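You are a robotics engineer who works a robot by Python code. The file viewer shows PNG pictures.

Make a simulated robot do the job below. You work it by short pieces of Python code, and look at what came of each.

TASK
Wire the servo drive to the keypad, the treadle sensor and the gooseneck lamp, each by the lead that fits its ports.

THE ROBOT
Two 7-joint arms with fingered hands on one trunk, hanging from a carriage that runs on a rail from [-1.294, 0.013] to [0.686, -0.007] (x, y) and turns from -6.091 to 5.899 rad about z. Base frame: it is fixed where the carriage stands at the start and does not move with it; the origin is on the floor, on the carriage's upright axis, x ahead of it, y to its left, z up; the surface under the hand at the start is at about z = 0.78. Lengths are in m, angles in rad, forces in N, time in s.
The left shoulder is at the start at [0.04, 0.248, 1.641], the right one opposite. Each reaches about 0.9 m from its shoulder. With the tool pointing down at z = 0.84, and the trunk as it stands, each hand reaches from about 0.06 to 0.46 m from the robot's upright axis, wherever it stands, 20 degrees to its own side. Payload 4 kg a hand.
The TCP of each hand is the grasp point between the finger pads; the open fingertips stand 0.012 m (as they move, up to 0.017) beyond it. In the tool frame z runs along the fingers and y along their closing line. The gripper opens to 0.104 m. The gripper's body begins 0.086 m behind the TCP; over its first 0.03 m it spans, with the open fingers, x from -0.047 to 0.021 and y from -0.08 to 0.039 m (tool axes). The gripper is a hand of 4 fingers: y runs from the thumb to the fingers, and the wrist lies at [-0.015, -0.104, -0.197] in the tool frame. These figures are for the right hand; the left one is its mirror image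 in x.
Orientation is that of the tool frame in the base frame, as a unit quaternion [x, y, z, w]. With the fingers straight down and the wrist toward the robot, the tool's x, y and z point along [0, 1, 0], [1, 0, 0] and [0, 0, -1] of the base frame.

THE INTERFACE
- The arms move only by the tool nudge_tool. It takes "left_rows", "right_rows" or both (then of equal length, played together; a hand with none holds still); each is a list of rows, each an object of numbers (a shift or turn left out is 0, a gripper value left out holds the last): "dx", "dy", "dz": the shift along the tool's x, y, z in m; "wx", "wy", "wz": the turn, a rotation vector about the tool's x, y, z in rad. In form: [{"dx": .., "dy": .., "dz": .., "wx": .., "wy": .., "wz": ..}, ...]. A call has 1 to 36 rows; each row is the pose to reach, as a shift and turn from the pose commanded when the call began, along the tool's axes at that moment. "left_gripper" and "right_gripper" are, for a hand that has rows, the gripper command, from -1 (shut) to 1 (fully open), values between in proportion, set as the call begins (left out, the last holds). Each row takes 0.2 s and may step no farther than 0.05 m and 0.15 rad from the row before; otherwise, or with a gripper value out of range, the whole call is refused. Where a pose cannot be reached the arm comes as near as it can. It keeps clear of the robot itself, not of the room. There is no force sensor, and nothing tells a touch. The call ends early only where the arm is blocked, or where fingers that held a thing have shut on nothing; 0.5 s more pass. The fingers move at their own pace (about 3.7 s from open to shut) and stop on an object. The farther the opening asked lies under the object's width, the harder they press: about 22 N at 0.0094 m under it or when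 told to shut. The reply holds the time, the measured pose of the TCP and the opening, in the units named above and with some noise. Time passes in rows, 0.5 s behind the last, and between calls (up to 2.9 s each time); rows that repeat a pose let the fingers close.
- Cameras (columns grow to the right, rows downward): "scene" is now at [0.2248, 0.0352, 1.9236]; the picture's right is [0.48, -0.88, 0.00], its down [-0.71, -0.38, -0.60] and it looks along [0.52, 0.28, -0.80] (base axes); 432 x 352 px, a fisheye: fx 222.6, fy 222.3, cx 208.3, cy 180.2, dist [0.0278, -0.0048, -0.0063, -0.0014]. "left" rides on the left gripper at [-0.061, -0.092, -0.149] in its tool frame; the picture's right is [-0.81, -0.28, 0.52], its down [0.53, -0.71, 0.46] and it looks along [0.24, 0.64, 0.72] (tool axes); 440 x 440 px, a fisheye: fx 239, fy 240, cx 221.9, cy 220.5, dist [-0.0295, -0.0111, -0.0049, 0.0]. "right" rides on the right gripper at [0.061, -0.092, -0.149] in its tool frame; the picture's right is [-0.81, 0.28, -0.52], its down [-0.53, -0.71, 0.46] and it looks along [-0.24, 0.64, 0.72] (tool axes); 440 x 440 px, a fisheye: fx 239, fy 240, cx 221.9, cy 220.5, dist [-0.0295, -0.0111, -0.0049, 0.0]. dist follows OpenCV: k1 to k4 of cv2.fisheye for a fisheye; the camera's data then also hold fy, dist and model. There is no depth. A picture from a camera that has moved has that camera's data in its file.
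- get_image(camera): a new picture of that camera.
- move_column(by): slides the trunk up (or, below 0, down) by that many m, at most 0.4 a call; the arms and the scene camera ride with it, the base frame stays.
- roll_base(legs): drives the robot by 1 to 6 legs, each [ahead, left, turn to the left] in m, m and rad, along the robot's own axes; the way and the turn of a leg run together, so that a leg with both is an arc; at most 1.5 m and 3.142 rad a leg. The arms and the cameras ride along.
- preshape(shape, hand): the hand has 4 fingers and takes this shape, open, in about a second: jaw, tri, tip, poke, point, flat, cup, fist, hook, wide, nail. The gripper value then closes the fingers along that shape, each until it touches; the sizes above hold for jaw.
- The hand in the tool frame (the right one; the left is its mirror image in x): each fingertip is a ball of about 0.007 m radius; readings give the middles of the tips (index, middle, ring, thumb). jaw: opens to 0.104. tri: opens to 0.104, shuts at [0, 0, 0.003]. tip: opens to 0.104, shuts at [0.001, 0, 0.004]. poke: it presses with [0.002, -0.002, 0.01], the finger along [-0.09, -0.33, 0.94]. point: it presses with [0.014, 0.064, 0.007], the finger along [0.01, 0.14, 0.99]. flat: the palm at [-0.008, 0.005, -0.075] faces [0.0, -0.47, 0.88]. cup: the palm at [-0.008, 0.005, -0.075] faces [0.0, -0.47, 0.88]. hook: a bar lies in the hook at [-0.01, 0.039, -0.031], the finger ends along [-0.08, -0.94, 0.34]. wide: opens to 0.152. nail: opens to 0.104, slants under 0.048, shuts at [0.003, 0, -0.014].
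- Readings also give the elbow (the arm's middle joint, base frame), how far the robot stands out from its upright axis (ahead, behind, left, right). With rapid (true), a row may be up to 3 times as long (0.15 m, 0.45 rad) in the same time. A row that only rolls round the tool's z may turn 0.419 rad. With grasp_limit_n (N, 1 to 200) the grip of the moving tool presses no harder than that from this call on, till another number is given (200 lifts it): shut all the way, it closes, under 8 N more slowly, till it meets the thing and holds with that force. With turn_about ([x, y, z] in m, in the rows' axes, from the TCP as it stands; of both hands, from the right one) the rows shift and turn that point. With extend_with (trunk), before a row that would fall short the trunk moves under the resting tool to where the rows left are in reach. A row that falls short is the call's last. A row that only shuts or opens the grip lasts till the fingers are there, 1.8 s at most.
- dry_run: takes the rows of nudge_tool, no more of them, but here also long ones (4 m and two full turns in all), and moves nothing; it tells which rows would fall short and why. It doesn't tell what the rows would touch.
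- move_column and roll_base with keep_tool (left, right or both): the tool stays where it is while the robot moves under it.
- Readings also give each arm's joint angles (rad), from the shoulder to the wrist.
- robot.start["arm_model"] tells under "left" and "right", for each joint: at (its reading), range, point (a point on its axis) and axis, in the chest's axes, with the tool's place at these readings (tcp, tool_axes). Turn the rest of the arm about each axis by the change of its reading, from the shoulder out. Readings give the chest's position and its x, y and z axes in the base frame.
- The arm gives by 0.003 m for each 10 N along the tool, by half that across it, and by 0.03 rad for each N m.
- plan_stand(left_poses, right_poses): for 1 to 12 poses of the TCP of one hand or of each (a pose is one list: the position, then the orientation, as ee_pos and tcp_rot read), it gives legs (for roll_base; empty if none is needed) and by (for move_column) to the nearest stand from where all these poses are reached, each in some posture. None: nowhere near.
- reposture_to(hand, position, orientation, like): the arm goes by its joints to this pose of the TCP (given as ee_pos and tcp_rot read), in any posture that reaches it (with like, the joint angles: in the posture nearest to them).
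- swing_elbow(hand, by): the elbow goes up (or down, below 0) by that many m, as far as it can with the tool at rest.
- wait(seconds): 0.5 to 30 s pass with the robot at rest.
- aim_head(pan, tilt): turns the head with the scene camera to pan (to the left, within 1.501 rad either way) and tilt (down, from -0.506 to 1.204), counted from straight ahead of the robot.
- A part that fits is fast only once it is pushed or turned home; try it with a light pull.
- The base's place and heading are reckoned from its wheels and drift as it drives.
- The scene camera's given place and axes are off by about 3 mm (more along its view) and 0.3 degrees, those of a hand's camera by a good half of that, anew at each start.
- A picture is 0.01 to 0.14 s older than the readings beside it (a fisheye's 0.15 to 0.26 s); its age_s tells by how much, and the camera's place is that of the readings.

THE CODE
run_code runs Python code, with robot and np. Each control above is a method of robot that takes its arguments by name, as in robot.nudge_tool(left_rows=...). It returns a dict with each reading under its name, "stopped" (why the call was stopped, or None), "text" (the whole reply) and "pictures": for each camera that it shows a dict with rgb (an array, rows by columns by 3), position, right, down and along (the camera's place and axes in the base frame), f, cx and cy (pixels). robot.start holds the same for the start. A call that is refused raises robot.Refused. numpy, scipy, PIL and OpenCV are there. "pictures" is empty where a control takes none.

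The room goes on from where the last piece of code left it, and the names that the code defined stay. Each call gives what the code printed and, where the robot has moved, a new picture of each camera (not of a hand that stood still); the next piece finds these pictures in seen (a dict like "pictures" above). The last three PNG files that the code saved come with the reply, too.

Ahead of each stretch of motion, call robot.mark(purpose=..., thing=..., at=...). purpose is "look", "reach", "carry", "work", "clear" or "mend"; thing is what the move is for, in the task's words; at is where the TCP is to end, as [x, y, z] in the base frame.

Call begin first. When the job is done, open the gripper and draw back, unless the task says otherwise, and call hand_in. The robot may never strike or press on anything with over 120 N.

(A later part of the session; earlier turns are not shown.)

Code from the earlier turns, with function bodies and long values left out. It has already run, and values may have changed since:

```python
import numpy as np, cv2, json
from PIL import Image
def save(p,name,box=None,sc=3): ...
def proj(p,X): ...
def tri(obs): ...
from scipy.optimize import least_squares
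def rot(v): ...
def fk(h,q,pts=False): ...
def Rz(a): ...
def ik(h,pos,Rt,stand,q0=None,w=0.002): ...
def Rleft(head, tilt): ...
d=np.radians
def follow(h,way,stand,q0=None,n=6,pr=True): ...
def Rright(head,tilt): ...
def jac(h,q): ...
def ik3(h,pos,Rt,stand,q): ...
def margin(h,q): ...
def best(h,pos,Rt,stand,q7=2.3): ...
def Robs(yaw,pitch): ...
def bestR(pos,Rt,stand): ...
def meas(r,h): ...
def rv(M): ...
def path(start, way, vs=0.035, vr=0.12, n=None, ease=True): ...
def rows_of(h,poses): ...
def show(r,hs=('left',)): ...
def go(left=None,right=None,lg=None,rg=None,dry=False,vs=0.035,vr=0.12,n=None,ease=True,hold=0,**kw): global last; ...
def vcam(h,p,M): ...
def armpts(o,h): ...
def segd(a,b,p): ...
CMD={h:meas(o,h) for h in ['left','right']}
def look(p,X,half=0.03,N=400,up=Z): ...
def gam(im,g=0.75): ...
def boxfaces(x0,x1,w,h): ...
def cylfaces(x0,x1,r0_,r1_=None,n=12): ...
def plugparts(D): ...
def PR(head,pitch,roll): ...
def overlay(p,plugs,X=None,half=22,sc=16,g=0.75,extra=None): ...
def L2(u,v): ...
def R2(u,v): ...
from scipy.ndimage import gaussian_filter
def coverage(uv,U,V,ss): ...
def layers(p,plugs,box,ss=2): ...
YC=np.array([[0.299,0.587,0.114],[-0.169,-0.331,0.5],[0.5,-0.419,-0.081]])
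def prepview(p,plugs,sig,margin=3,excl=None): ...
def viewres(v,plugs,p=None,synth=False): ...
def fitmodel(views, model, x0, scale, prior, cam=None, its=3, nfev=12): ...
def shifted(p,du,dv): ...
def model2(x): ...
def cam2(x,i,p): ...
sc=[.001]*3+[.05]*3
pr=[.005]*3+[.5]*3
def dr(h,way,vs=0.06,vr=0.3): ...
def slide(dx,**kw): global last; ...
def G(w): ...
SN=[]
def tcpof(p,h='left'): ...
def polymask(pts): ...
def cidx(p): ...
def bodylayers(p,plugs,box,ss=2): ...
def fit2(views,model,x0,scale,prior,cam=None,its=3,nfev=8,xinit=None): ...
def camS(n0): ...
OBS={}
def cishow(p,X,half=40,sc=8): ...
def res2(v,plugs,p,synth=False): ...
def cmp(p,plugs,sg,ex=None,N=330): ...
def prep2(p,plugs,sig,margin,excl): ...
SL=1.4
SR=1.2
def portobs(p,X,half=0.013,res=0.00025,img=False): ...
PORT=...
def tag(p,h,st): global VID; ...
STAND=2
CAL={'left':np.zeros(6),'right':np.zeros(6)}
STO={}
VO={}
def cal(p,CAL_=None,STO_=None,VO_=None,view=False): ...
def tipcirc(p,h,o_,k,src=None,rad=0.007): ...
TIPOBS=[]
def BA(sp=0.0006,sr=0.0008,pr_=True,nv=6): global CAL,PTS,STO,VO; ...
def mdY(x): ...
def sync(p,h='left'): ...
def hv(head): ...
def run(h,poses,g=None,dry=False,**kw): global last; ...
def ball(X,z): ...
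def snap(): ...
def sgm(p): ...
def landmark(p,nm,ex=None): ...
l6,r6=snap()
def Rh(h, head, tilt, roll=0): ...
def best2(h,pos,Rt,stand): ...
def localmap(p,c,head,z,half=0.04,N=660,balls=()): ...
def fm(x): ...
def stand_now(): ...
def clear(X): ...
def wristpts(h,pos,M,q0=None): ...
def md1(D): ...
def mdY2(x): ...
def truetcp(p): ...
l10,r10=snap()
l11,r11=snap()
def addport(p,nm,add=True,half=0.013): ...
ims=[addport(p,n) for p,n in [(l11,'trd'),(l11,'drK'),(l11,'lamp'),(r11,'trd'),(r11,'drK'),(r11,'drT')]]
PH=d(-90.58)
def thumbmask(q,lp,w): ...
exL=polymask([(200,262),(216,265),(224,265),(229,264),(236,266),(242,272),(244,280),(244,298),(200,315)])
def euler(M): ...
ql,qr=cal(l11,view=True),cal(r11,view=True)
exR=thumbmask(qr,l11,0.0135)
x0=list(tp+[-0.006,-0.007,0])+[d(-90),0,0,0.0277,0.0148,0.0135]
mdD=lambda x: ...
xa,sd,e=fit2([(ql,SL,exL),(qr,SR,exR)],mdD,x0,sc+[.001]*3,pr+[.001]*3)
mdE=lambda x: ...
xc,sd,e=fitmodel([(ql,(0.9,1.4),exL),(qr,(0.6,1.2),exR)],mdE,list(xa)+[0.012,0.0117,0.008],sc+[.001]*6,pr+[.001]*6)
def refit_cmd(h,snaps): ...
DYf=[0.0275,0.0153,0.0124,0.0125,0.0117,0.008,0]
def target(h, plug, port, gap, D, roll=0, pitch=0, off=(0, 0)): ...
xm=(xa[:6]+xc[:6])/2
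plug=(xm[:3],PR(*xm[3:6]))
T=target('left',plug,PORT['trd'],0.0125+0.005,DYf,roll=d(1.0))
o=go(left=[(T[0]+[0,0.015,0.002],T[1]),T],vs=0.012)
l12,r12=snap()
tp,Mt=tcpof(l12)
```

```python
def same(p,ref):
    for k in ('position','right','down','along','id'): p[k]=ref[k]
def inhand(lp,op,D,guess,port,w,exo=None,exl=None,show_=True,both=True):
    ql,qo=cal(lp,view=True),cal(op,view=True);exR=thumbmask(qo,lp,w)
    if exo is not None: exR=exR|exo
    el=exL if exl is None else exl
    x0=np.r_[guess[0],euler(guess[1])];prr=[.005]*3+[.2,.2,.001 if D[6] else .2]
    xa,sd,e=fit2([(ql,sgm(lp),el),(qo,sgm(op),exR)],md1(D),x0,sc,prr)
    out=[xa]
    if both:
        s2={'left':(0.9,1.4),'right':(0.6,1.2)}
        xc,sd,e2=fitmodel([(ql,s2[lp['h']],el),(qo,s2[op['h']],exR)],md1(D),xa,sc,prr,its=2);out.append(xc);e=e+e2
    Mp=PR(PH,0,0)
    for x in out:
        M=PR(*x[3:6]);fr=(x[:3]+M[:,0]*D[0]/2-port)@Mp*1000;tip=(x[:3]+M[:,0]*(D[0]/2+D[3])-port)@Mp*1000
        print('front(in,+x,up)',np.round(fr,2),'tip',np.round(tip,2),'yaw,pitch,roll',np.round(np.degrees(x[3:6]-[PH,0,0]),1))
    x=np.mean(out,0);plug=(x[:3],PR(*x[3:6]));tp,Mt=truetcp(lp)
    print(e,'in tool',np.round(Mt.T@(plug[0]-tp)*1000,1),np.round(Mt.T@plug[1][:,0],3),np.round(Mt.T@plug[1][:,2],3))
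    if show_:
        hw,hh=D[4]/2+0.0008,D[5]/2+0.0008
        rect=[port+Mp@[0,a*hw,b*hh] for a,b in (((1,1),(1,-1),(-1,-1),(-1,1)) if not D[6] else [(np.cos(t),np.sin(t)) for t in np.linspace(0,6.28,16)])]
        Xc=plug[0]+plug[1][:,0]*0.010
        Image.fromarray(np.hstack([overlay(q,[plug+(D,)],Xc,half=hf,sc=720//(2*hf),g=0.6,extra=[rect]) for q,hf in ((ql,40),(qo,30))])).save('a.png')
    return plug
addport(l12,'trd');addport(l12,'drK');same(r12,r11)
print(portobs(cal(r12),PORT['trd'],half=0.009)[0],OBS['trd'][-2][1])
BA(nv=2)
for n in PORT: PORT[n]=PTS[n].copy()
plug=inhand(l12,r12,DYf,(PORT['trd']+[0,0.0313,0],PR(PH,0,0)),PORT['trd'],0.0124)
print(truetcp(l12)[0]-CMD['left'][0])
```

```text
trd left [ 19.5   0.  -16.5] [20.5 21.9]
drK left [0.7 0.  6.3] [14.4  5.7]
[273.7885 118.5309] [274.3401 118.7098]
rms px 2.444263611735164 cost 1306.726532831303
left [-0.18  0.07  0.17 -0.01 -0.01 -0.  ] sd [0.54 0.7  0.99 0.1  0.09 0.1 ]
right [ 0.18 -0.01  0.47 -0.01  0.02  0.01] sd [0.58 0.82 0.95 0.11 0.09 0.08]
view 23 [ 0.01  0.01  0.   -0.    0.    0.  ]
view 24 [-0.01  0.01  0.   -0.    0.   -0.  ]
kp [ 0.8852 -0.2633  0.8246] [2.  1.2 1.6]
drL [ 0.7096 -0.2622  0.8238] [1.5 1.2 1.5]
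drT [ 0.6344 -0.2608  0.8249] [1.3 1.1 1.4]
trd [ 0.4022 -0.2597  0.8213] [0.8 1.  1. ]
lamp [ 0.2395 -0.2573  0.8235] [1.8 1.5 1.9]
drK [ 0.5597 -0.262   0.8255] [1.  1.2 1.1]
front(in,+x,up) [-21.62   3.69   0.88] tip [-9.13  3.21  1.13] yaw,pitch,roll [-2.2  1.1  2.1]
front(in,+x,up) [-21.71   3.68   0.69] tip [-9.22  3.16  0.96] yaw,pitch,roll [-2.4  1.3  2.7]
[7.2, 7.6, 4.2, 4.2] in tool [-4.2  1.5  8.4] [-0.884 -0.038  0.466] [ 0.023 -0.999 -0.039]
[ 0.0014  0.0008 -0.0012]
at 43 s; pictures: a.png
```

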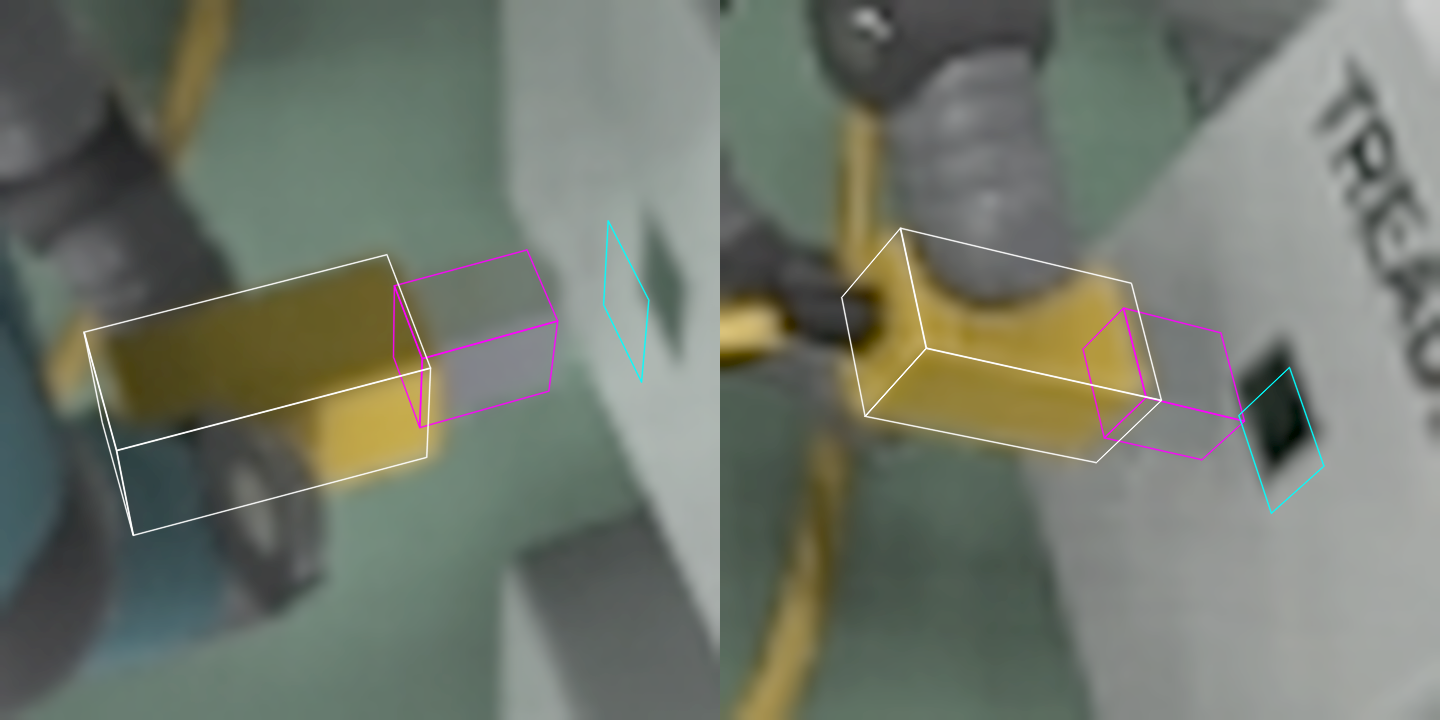

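```python
OBS['trd'].pop();OBS['drK'].pop()
PSZ={'trd':(0.0134,0.0096),'drT':(0.0134,0.0096),'drK':(0.0150,0.0059),'kp':(0.0150,0.0059),'drL':(0.0066,),'lamp':(0.0066,)}
def portpoly(nm,X=None):
    s=PSZ[nm];Mp=PR(PH,0,0);X=PORT[nm] if X is None else X
    return np.array([X+Mp@[0,a*s[0]/2,b*s[-1]/2] for a,b in (((1,1),(1,-1),(-1,-1),(-1,1)) if len(s)==2 else [(np.cos(t),np.sin(t)) for t in np.arange(16)*np.pi/8])])
def portfit(p,nm,search=5,excl=None,view=False):
    q=cal(p,view=view);c=proj(q,PORT[nm])[0];poly=proj(q,portpoly(nm));sg=0.8 if p['h']=='left' else 0.5
    u0,v0=np.maximum(np.floor(poly.min(0)).astype(int)-search-5,0);u1,v1=np.minimum(np.ceil(poly.max(0)).astype(int)+search+6,440);ss=3
    I=(p['f32']@YC[0])[v0:v1,u0:u1];ok=np.ones(I.shape,bool) if excl is None else ~excl[v0:v1,u0:u1]
    U,V=np.meshgrid(u0-0.5+(np.arange((u1-u0)*ss)+0.5)/ss,v0-0.5+(np.arange((v1-v0)*ss)+0.5)/ss);Ui,Vi=np.meshgrid(np.arange(u0,u1)-c[0],np.arange(v0,v1)-c[1])
    def tm(s): return gaussian_filter(coverage(poly+s,U,V,ss).reshape(v1-v0,ss,u1-u0,ss).mean((1,3)),sg)
    def mask(s): return (cv2.dilate((tm(s)>0.3).astype(np.uint8),cv2.getStructuringElement(cv2.MORPH_ELLIPSE,(5,5)))>0)&ok
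    def rs(s,m,full=False):
        T=tm(s);A=np.stack([T[m],(1-T)[m],((1-T)*Ui)[m],((1-T)*Vi)[m]],1);k=np.linalg.lstsq(A,I[m],rcond=None)[0];e=A@k-I[m]
        return (k[1]-k[0],e.std()) if full else e
    best_=max(((lambda a:a[0]/(a[1]+3))(rs(np.array([a,b]),mask(np.array([a,b])),True)),a,b) for a in range(-search,search+1) for b in range(-search,search+1))
    s=np.array(best_[1:],float)
    for it in range(2):
        m=mask(s);s=least_squares(lambda z:rs(z-20,m),s+20,diff_step=0.002).x-20
    return c+s,s,rs(s,m,True)
def addport(p,nm,add=True,**kw):
    uv,s,qy=portfit(p,nm,**kw);print(nm,p['h'],np.round(uv,2),'shift',np.round(s,2),'contrast,res',np.round(qy,1))
    if add: OBS[nm].append((p,uv))
def upd(**kw):
    BA(**kw)
    for n in PORT: PORT[n]=PTS[n].copy()
upd(pr_=False)
for nm in PORT:
    new=[]
    for p,uv in OBS[nm]:
        uv2,s,qy=portfit(p,nm,search=1,view=True);new.append((p,uv2));print(nm,p['id'],np.round(uv2-uv,2),np.round(qy,1),end='; ')
    OBS[nm]=new
print()
addport(l12,'trd');addport(l12,'drK');addport(r12,'trd',add=False);addport(r11,'trd',add=False)
def imshift(a,b,box):
    A=(a['f32']@YC[0]).astype(np.float32);B=(b['f32']@YC[0]).astype(np.float32);u0,v0,u1,v1=box
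    W=np.eye(2,3,dtype=np.float32);cc,W=cv2.findTransformECC(A[v0:v1,u0:u1].copy(),B[v0:v1,u0:u1].copy(),W,cv2.MOTION_TRANSLATION,(3,50,1e-5),None,3);return W[:,2],cc
print(imshift(r11,r12,(275,85,335,150)),imshift(r11,r12,(235,360,300,430)))
upd(nv=2)
plug=inhand(l12,r12,DYf,plug,PORT['trd'],0.0124)
print(truetcp(l12)[0]-CMD['left'][0])
```

```text
rms px 0.6005149579706006 cost 568.0758054542541
kp 0 [0.07 0.01] [150.8   4.1]; kp 5 [0.06 0.04] [131.    4.2]; kp 7 [-0.01  0.01] [135.9   4.5]; kp 9 [ 0.02 -0.04] [136.5   4.4]; drL 0 [ 0.04 -0.02] [178.1   3.7]; drL 5 [-0.03 -0.01] [130.1   4.4]; drL 7 [-0.08  0.03] [128.8   7. ]; drL 9 [0.05 0.09] [103.2   4.4]; drT 0 [0.04 0.  ] [148.2   7.1]; drT 5 [ 0.02 -0.01] [127.2   6.9]; drT 9 [-0.01 -0.  ] [126.5   5.6]; drT 23 [-0.01 -0.05] [113.7   4.3]; drK 22 [ 0.07 -0.05] [104.9   5. ]; drK 23 [ 0.02 -0.01] [94.3  5. ]; trd 5 [0.03 0.09] [123.    7.2]; trd 7 [ 0.05 -0.02] [121.    5.8]; trd 22 [0.03 0.04] [122.6   4. ]; trd 23 [0.05 0.06] [113.2   5.4]; lamp 5 [ 0.06 -0.01] [142.    7.9]; lamp 9 [0.   0.01] [143.    6.8]; lamp 22 [0.09 0.22] [115.4   3.2]; 
trd left [279.25 252.43] shift [ 3.9  -2.11] contrast,res [92.8  3.2]
drK left [281.27  41.85] shift [ 6.84 -0.71] contrast,res [85.6  3.5]
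trd right [273.89 118.53] shift [-0.5 -2.7] contrast,res [97.2  5.1]
trd right [274.39 118.77] shift [ 0.01 -2.47] contrast,res [113.3   5.4]
(array([-0.325 , -0.2021], dtype=float32), 0.9786360312820063) (array([-0.5859,  0.2202], dtype=float32), 0.9976707227850887)
rms px 0.617130572730191 cost 550.6176664519008
left [-0.63  0.31  0.15 -0.02  0.02  0.01] sd [0.51 0.63 0.91 0.09 0.09 0.1 ]
right [ 0.76 -0.12  1.78  0.    0.05  0.05] sd [0.55 0.76 0.87 0.11 0.09 0.08]
view 23 [ 0.09  0.07  0.03 -0.    0.    0.  ]
view 24 [-0.25  0.07  0.05 -0.   -0.   -0.  ]
kp [ 0.8837 -0.2636  0.8253] [1.9 1.1 1.5]
drL [ 0.7085 -0.2621  0.8246] [1.4 1.1 1.4]
drT [ 0.6332 -0.2609  0.8254] [1.2 1.  1.3]
trd [ 0.4022 -0.2607  0.8216] [0.6 0.8 0.8]
lamp [ 0.2402 -0.2581  0.8226] [1.5 1.  1. ]
drK [ 0.5596 -0.2627  0.8246] [0.9 0.9 1. ]
front(in,+x,up) [-22.89   3.49   0.58] tip [-10.39   3.33   0.66] yaw,pitch,roll [-0.8  0.4  1.7]
front(in,+x,up) [-22.97   3.31   0.44] tip [-10.47   3.08   0.52] yaw,pitch,roll [-1.   0.4  1.7]
[6.5, 6.0, 4.0, 3.7] in tool [-4.   1.2  8.9] [-0.895 -0.022  0.445] [ 0.004 -0.999 -0.043]
[ 0.0013  0.001  -0.0012]
at 43 s; pictures: a.png
```

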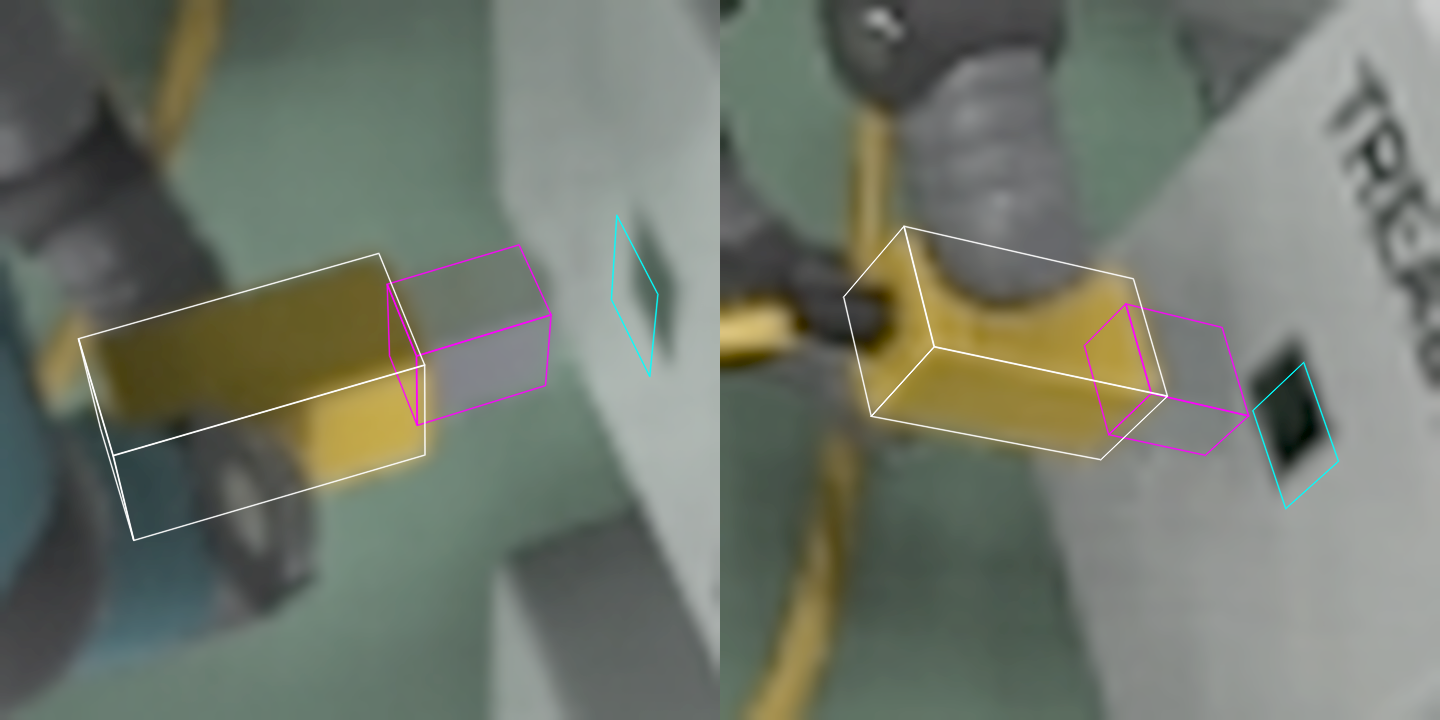

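```python
def BA(sp=0.0007,sr=0.0008,pr_=True,nv=2):
    global CAL,STO,VO,PTS
    names=[n for n in OBS if len(OBS[n])];ids=sorted({p['id'] for n in names for p,uv in OBS[n]});sts=sorted({p['st'] for n in names for p,uv in OBS[n]}-{STAND})
    byv={}
    for k,n in enumerate(names):
        for p,uv in OBS[n]: byv.setdefault(p['id'],[p,[],[]]);byv[p['id']][1].append(k);byv[p['id']][2].append(uv)
    X0=np.array([PORT[n] if n in PORT else tri(OBS[n])[0] for n in names]);ip=[k for k,n in enumerate(names) if n in PORT]
    def un(x):
        C_={'left':x[:6],'right':x[6:12]};i=12;S_={s:x[i+4*k:i+4*k+4] for k,s in enumerate(sts)};i+=4*len(sts)
        V_={s:x[i+6*k:i+6*k+6] for k,s in enumerate(ids)};i+=6*len(ids);return C_,S_,V_,X0+x[i:].reshape(-1,3)
    prior=np.r_[[.0017,.0017,.0025,.003,.003,.003]*2,[.003,.003,.0007,.005]*len(sts),([sp]*3+[sr]*3)*len(ids),[0.02]*3*len(names)]
    blocks=[]
    for p,k,uv in byv.values():
        o1=12+4*len(sts);cols=list(range(0,6) if p['h']=='left' else range(6,12))+list(range(o1+6*ids.index(p['id']),o1+6*ids.index(p['id'])+6))
        if p['st'] in sts: cols+=list(range(12+4*sts.index(p['st']),16+4*sts.index(p['st'])))
        cols+=[o1+6*len(ids)+3*j+i for j in set(k) for i in range(3)]
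        def fb(z,p=p,k=k,uv=np.array(uv)):
            C_,S_,V_,X=un(z*prior)
            return np.concatenate([((proj(cal(p,C_,S_,V_),X[k])-uv)/0.15).ravel()]+[(proj(cal(p,C_,{},V_),Xt)[0]-u_)/0.9 for pp,Xt,u_ in TIPOBS if pp is p])
        blocks.append((fb,cols))
    z=np.zeros(len(prior))
    for it in range(4):
        H=np.eye(len(z));g=z.copy();ee=[]
        for fb,cols in blocks:
            e=fb(z);J=np.zeros((len(e),len(cols)))
            for j,c in enumerate(cols): z2=z.copy();z2[c]+=1e-4;J[:,j]=(fb(z2)-e)/1e-4
            w=1/np.sqrt(1+(e/2.5)**2) if it else np.ones(len(e))
            H[np.ix_(cols,cols)]+=J.T@(J*w[:,None]);g[cols]+=J.T@(w*e);ee.append(e)
        z-=np.linalg.solve(H,g)
    sd=np.sqrt(np.diag(np.linalg.inv(H)))*prior;ee=np.concatenate(ee)
    CAL,STO,VO,X=un(z*prior);PTS=dict(zip(names,X));sC,sS,sV,sX=un(sd);k=np.r_[[1000]*3,[57.3]*3]
    print('rms px %.3f max %.2f'%(np.sqrt(np.mean(ee**2))*0.15,np.abs(ee).max()*0.15),'last views',[np.round(VO[a]*k,2).tolist() for a in ids[-nv:]])
    if pr_:
        for h in CAL: print(h,np.round(CAL[h]*k,2),'sd',np.round(sC[h]*k,2))
        for n,x_,s_ in zip(names,X,sX-X0):
            if n in PORT: print(n,x_,np.round(s_*1000,1))
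r12['id']=l12['id']+1;addport(r12,'trd',search=3)
upd()
plug=inhand(l12,r12,DYf,plug,PORT['trd'],0.0124)
print(truetcp(l12)[0]-CMD['left'][0])
```

```text
trd right [273.88 118.53] shift [-0.61 -2.32] contrast,res [97.5  5.1]
rms px 0.064 max 0.19 last views [[-2.21, 1.09, -0.6, -0.02, -0.02, 0.0], [0.71, 0.48, 0.05, -0.01, 0.01, 0.01]]
left [-1.3   0.99  1.26 -0.03  0.2  -0.04] sd [0.46 0.58 0.76 0.09 0.08 0.09]
right [ 1.78  0.14  3.42  0.01 -0.06 -0.04] sd [0.52 0.65 0.65 0.1  0.07 0.07]
kp [ 0.8846 -0.2634  0.8238] [1.8 1.  1.3]
drL [ 0.7097 -0.2624  0.8231] [1.3 1.  1.2]
drT [ 0.6346 -0.2619  0.8232] [1.1 0.9 1. ]
trd [ 0.4031 -0.2598  0.823 ] [0.5 0.6 0.6]
lamp [ 0.2423 -0.2584  0.8232] [1.  0.7 0.8]
drK [ 0.5583 -0.2608  0.8235] [0.8 0.7 0.8]
front(in,+x,up) [-23.65   1.37  -0.67] tip [-11.15   1.71  -0.82] yaw,pitch,roll [ 1.6 -0.7  0.9]
front(in,+x,up) [-23.85   0.76  -1.01] tip [-11.38   1.11  -1.65] yaw,pitch,roll [ 1.6 -2.9 -0.3]
[5.9, 6.4, 3.7, 3.9] in tool [-3.6  1.1 11.1] [-0.913  0.018  0.408] [-0.042 -0.998 -0.049]
[ 0.0013  0.0033 -0.0006]
at 43 s; pictures: a.png
```

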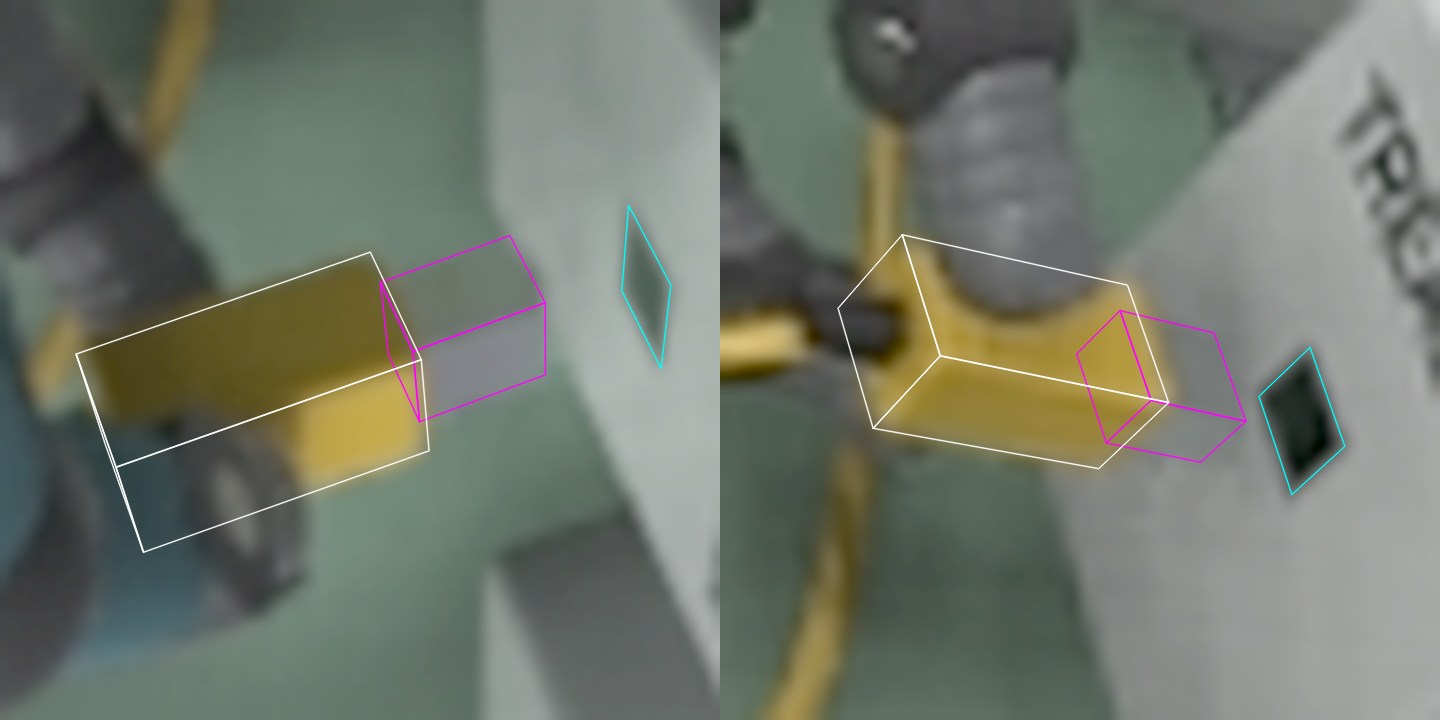

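```python
l13,r13=snap()
print(l13['position']-l12['position'],l13['age_s'],imshift(l12,l13,(265,170,380,310)),imshift(r12,r13,(235,90,265,125)))
for n in OBS: OBS[n]=[(p,uv) for p,uv in OBS[n] if p is not l12 and p is not r12]
addport(l13,'trd');addport(l13,'drK');addport(r13,'trd',search=3)
upd()
plug=inhand(l13,r13,DYf,plug,PORT['trd'],0.0124)
print(truetcp(l13)[0]-CMD['left'][0])
```

```text
snap 9 tcp [ 0.4125 -0.217   0.8238] -cmd [ 1.37  0.78 -1.19] [-0.16 -0.04  0.15]
[0. 0. 0.] 0.224 (array([ 0.0017, -0.0007], dtype=float32), 0.999990106729118) (array([-0.0031,  0.0014], dtype=float32), 0.99995496182315)
trd left [279.24 252.43] shift [ 2.57 -1.63] contrast,res [92.9  2.8]
drK left [281.26  41.9 ] shift [ 4.31 -0.13] contrast,res [90.4  4.6]
trd right [273.88 118.53] shift [-0.29 -0.28] contrast,res [94.9  4.9]
rms px 0.064 max 0.19 last views [[-2.18, 1.07, -0.63, -0.02, -0.02, 0.0], [0.41, 0.36, 0.07, -0.01, 0.01, 0.01]]
left [-1.29  0.99  1.27 -0.03  0.2  -0.04] sd [0.46 0.58 0.76 0.09 0.08 0.09]
right [ 1.7   0.12  3.38  0.   -0.06 -0.05] sd [0.52 0.65 0.65 0.1  0.07 0.07]
kp [ 0.8847 -0.2634  0.8237] [1.8 1.  1.3]
drL [ 0.7098 -0.2624  0.823 ] [1.3 1.  1.2]
drT [ 0.6347 -0.262   0.8231] [1.1 0.9 1. ]
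trd [ 0.403  -0.2599  0.823 ] [0.5 0.6 0.6]
lamp [ 0.2422 -0.2584  0.8232] [1.  0.7 0.8]
drK [ 0.5583 -0.2609  0.8235] [0.8 0.7 0.8]
front(in,+x,up) [-23.66   1.13  -0.81] tip [-11.16   1.36  -1.03] yaw,pitch,roll [ 1.  -1.   1.1]
front(in,+x,up) [-23.87   0.66  -1.09] tip [-11.4    1.    -1.77] yaw,pitch,roll [ 1.5 -3.1 -0.3]
[6.0, 6.3, 3.7, 3.9] in tool [-3.6  1.2 11.2] [-0.91   0.023  0.413] [-0.045 -0.998 -0.045]
[ 0.0014  0.0033 -0.0006]
at 43 s; pictures: a.png
```

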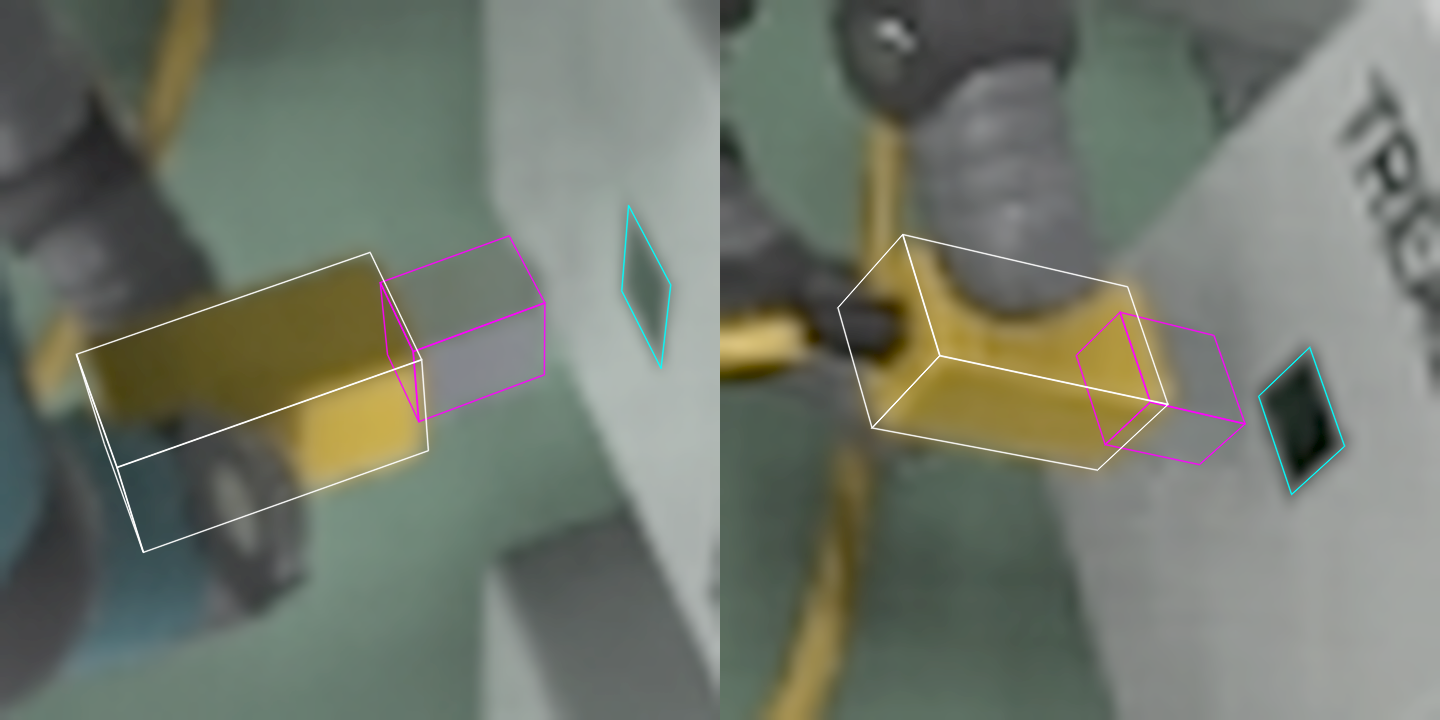

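```python
last=robot.wait(seconds=0.5);show(last)
l14,r14=snap()
print(imshift(l13,l14,(265,170,380,310)),imshift(r13,r14,(235,90,255,110)))
for n in OBS: OBS[n]=[(p,uv) for p,uv in OBS[n] if p is not l13 and p is not r13]
addport(l14,'trd');addport(l14,'drK');addport(r14,'trd',search=3)
upd()
plug=inhand(l14,r14,DYf,plug,PORT['trd'],0.0124)
print(truetcp(l14)[0]-CMD['left'][0])
```

```text
t 43.9 stopped None chest [0.1666, -0.0013, 1.4197] base [0.1656, -0.004, -0.982]
left [ 0.4128 -0.2177  0.8245] err [ 1.6  0.1 -0.5] mm [-0.16 -0.05  0.16] deg; open 0.0118 q [-0.124, 0.384, -0.384, 1.393, 1.276, -1.173, 1.319] elbow [0.4829, 0.171, 1.113]
   tips [[-0.001, 0.012, 0.0031], [0.0083, -0.0026, -0.0587], [0.0252, -0.0042, -0.0658], [-0.0013, -0.0115, 0.003]]
snap 10 tcp [ 0.4123 -0.2167  0.8239] -cmd [ 1.17  1.03 -1.04] [-0.14 -0.09  0.18]
(array([-4.4855,  2.8869], dtype=float32), 0.987270870627968) (array([2.1716, 0.7169], dtype=float32), 0.9103509046992421)
trd left [274.38 254.77] shift [-2.56  1.06] contrast,res [73.9  3.5]
drK left [272.5   41.34] shift [-4.85 -0.31] contrast,res [95.3  7.4]
trd right [274.03 118.61] shift [-0.4  -0.28] contrast,res [88.  6.]
rms px 0.063 max 0.20 last views [[0.63, 0.25, -0.01, -0.0, -0.0, 0.01], [0.21, -0.05, -0.07, 0.0, 0.0, 0.0]]
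left [-0.66  1.15  1.86 -0.    0.17 -0.04] sd [0.46 0.57 0.76 0.08 0.08 0.09]
right [ 1.06 -0.44  3.47 -0.03 -0.04 -0.03] sd [0.52 0.65 0.65 0.1  0.07 0.07]
kp [ 0.8845 -0.263   0.8234] [1.8 1.  1.3]
drL [ 0.7093 -0.2616  0.823 ] [1.3 0.9 1.2]
drT [ 0.6341 -0.2608  0.8234] [1.  0.9 1. ]
trd [ 0.4031 -0.2583  0.8238] [0.5 0.6 0.6]
lamp [ 0.243  -0.2568  0.824 ] [0.9 0.7 0.8]
drK [ 0.5577 -0.2594  0.8241] [0.8 0.7 0.8]
front(in,+x,up) [-19.17   1.15  -1.29] tip [-6.67  1.25 -1.51] yaw,pitch,roll [ 0.4 -1.   2.6]
front(in,+x,up) [-19.34   0.76  -1.42] tip [-6.84  0.75 -1.73] yaw,pitch,roll [-0.1 -1.4  1.6]
[5.4, 5.3, 4.0, 4.0] in tool [-4.   0.9 10.5] [-0.903  0.007  0.43 ] [-0.02  -0.999 -0.025]
[ 0.0009  0.0005 -0.0007]
at 44 s; pictures: scene, a.png
```

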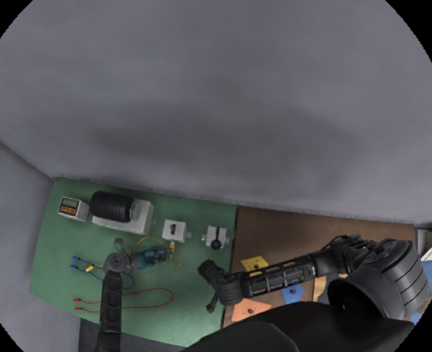

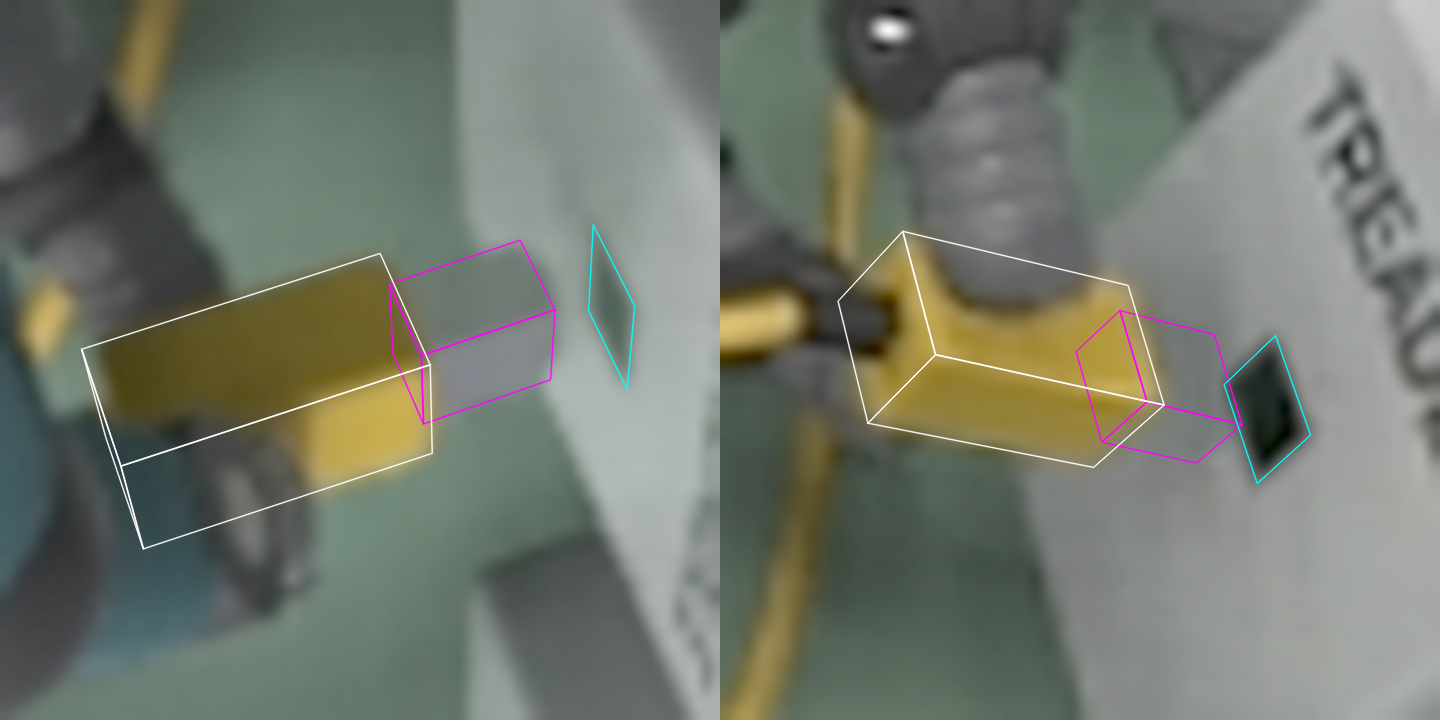

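```python
MP=PR(PH,0,0)
def step(h,din,dx=0,dz=0,n=2,hold=1,g=None,lead=None,**kw):
    p0,M0=CMD[h];ps=[]
    for i in range(1,n+1):
        s=i/n;s2=s if lead is None else min(1,i/lead)
        ps.append((p0+MP@np.array([din*s,dx*s2,dz*s2])/1000,M0))
    o_=run(h,ps+[ps[-1]]*hold,g=g,**kw);print('   chest',o_['chest axes']);return o_
robot.mark(purpose="work",thing="yellow lead's plug into the treadle sensor's port",at=[0.4101,-0.237,0.8265])
o=step('left',4.0,-1.1,1.5,n=2,hold=2)
l15,r15=snap()
addport(l15,'trd',search=3);addport(l15,'drK');
sh=imshift(r14,r15,(280,85,335,150));print(sh);OBS['trd'].append((r15,OBS['trd'][-2][1]+sh[0]))
upd(pr_=False)
plug=inhand(l15,r15,DYf,(plug[0]+[-0.001,-0.004,0.0015],plug[1]),PORT['trd'],0.0124)
print(truetcp(l15)[0]-CMD['left'][0])
```

```text
t 44.7 stopped None chest [0.1666, -0.0013, 1.4197] base [0.1656, -0.004, -0.982]
left [ 0.4101 -0.2217  0.8259] err [ 0.1  0.  -0.6] mm [-0.08  0.09  0.16] deg; open 0.0118 q [-0.115, 0.379, -0.389, 1.389, 1.271, -1.173, 1.328] elbow [0.4803, 0.1669, 1.1133]
   tips [[-0.001, 0.012, 0.0031], [0.0083, -0.0026, -0.0587], [0.0252, -0.0042, -0.0658], [-0.0013, -0.0115, 0.003]]
   chest [[0.5524, -0.8336, 0.0], [0.8336, 0.5524, 0.0], [0.0, 0.0, 1.0]]
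snap 11 tcp [ 0.4096 -0.2219  0.8242] -cmd [-0.43 -0.15 -2.3 ] [-0.08  0.04  0.13]
trd left [269.17 254.45] shift [-0.06 -0.41] contrast,res [59.9  8.8]
drK left [262.25  38.78] shift [-0.35  2.01] contrast,res [90.5  5.5]
(array([-0.0514, -0.0642], dtype=float32), 0.9987853347251947)
rms px 0.063 max 0.20 last views [[-0.09, 0.07, -1.0, -0.0, -0.01, 0.01], [0.19, 0.01, -0.04, 0.0, 0.0, 0.0]]
front(in,+x,up) [-14.89  -0.34  -0.38] tip [-2.4  -0.23 -0.68] yaw,pitch,roll [ 0.5 -1.4  2.2]
front(in,+x,up) [-14.82  -0.79  -0.27] tip [-2.33 -0.95 -0.25] yaw,pitch,roll [-0.8  0.1  1.4]
[5.0, 4.9, 4.0, 4.1] in tool [-4.1  0.8 10.2] [-0.901 -0.005  0.434] [-0.011 -0.999 -0.033]
[ 0.0003  0.0001 -0.0016]
at 45 s; pictures: scene, left, a.png
```

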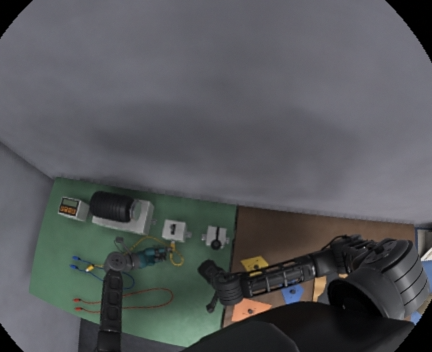

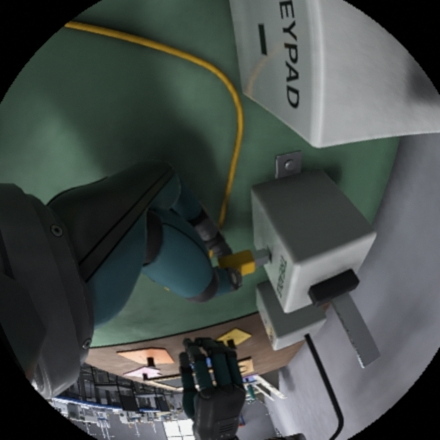

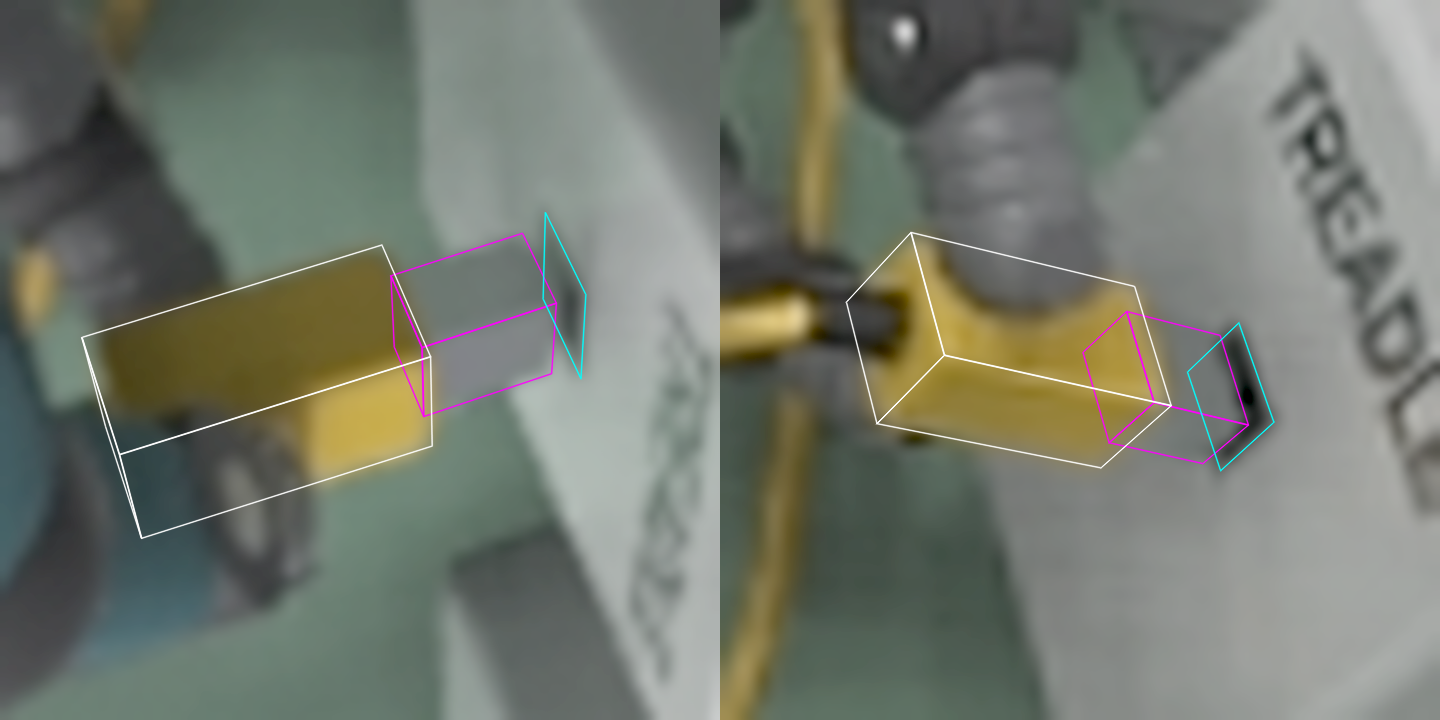

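```python
def chk(nm,D,w,ref,box,din=0,others=(),**kw):
    global plug
    l,r_=snap()
    for n in others: addport(l,n)
    uv=[u for p,u in OBS[nm] if p is ref][0];sh=imshift(ref,r_,box);OBS[nm].append((r_,uv+sh[0]))
    upd(pr_=False)
    plug=inhand(l,r_,D,(plug[0]+MP[:,0]*din/1000,plug[1]),PORT[nm],w,**kw)
    print('tcp-cmd',np.round((truetcp(l)[0]-CMD['left'][0])@MP*1000,1));return l,r_
o=step('left',8.0,0.4,0.4,n=4,hold=1,lead=1)
l16,r16=chk('trd',DYf,0.0124,r14,(285,85,335,150),din=7,others=['drK'])
```

```text
t 46.2 stopped None chest [0.1673, -0.0014, 1.4202] base [0.1656, -0.004, -0.982]
left [ 0.4104 -0.228   0.8239] err [ 0.   1.7 -3. ] mm [ 0.13 -0.04 -0.01] deg; open 0.011 q [-0.096, 0.368, -0.396, 1.37, 1.265, -1.178, 1.332] elbow [0.4826, 0.1587, 1.1118]
   tips [[-0.001, 0.012, 0.0031], [0.0083, -0.0026, -0.0587], [0.0252, -0.0042, -0.0658], [0.0008, -0.0105, 0.0015]]
   chest [[0.5524, -0.8336, -0.0003], [0.8336, 0.5524, 0.0005], [-0.0002, -0.0005, 1.0]]
snap 12 tcp [ 0.4109 -0.2271  0.823 ] -cmd [ 0.54  2.64 -3.92] [ 0.06 -0.07 -0.06]
drK left [250.46  41.16] shift [-0.78  0.58] contrast,res [85.5  4.5]
rms px 0.062 max 0.20 last views [[0.24, -0.14, -0.17, 0.0, 0.0, 0.0], [0.07, -0.05, -0.04, 0.0, 0.0, 0.0]]
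front(in,+x,up) [-10.35   1.17  -1.07] tip [ 2.14  1.36 -0.78] yaw,pitch,roll [0.9 1.3 2. ]
front(in,+x,up) [-10.34   0.79  -1.34] tip [ 2.15  0.57 -0.89] yaw,pitch,roll [-1.   2.   2.8]
[4.7, 4.6, 4.4, 3.8] in tool [-3.3  0.4  9. ] [-0.903 -0.048  0.427] [ 0.032 -0.999 -0.044]
tcp-cmd [-2.4  0.7 -3.8]
at 46 s; pictures: scene, left, a.png
```

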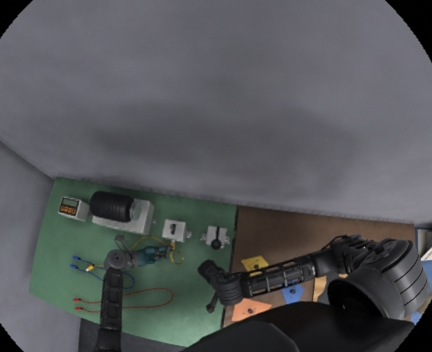

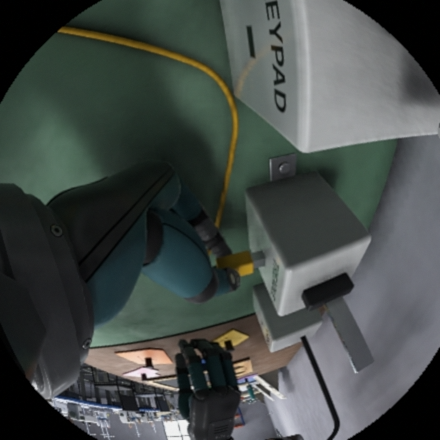

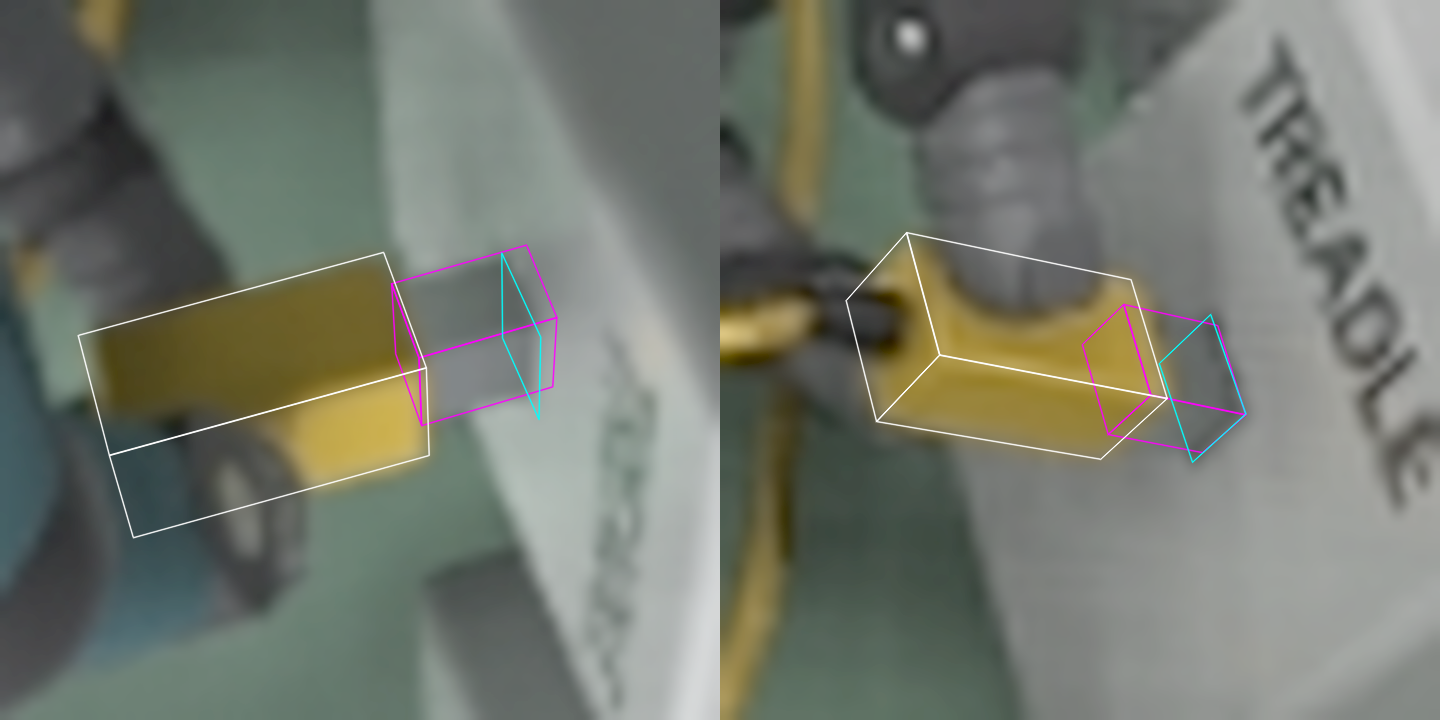

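```python
o=step('left',1.0,-1.0,1.8,n=2,hold=1)
l17,r17=chk('trd',DYf,0.0124,r14,(285,85,335,150),din=1,others=['drK'])
```

```text
t 47.0 stopped None chest [0.1672, -0.0013, 1.4202] base [0.1656, -0.004, -0.982]
left [ 0.4106 -0.2284  0.8264] err [ 1.3  2.3 -2.3] mm [ 0.25 -0.02 -0.12] deg; open 0.0105 q [-0.094, 0.368, -0.396, 1.375, 1.262, -1.18, 1.339] elbow [0.4826, 0.1587, 1.1118]
   tips [[-0.001, 0.012, 0.0031], [0.0083, -0.0026, -0.0587], [0.0252, -0.0042, -0.0658], [0.0003, -0.0102, 0.0014]]
   chest [[0.5524, -0.8336, -0.0005], [0.8336, 0.5524, 0.0004], [-0.0001, -0.0006, 1.0]]
snap 13 tcp [ 0.4092 -0.229   0.8249] -cmd [-0.17  1.78 -3.76] [ 0.19 -0.12 -0.03]
drK left [247.64  40.78] shift [2.65 3.25] contrast,res [85.2  5.2]
rms px 0.061 max 0.20 last views [[-0.93, -0.93, -0.77, 0.01, -0.0, -0.01], [0.1, -0.05, -0.05, 0.0, 0.0, 0.0]]
front(in,+x,up) [-9.62  0.71 -0.41] tip [ 2.88  0.77 -0.28] yaw,pitch,roll [0.3 0.6 2.4]
front(in,+x,up) [-9.89  0.2  -0.91] tip [ 2.61  0.02 -1.06] yaw,pitch,roll [-0.8 -0.7  2.6]
[4.3, 4.4, 4.1, 3.7] in tool [-3.1  0.8  8.9] [-0.901 -0.02   0.433] [ 0.008 -0.999 -0.031]
tcp-cmd [-2.5  1.1 -4.1]
at 47 s; pictures: scene, a.png
```

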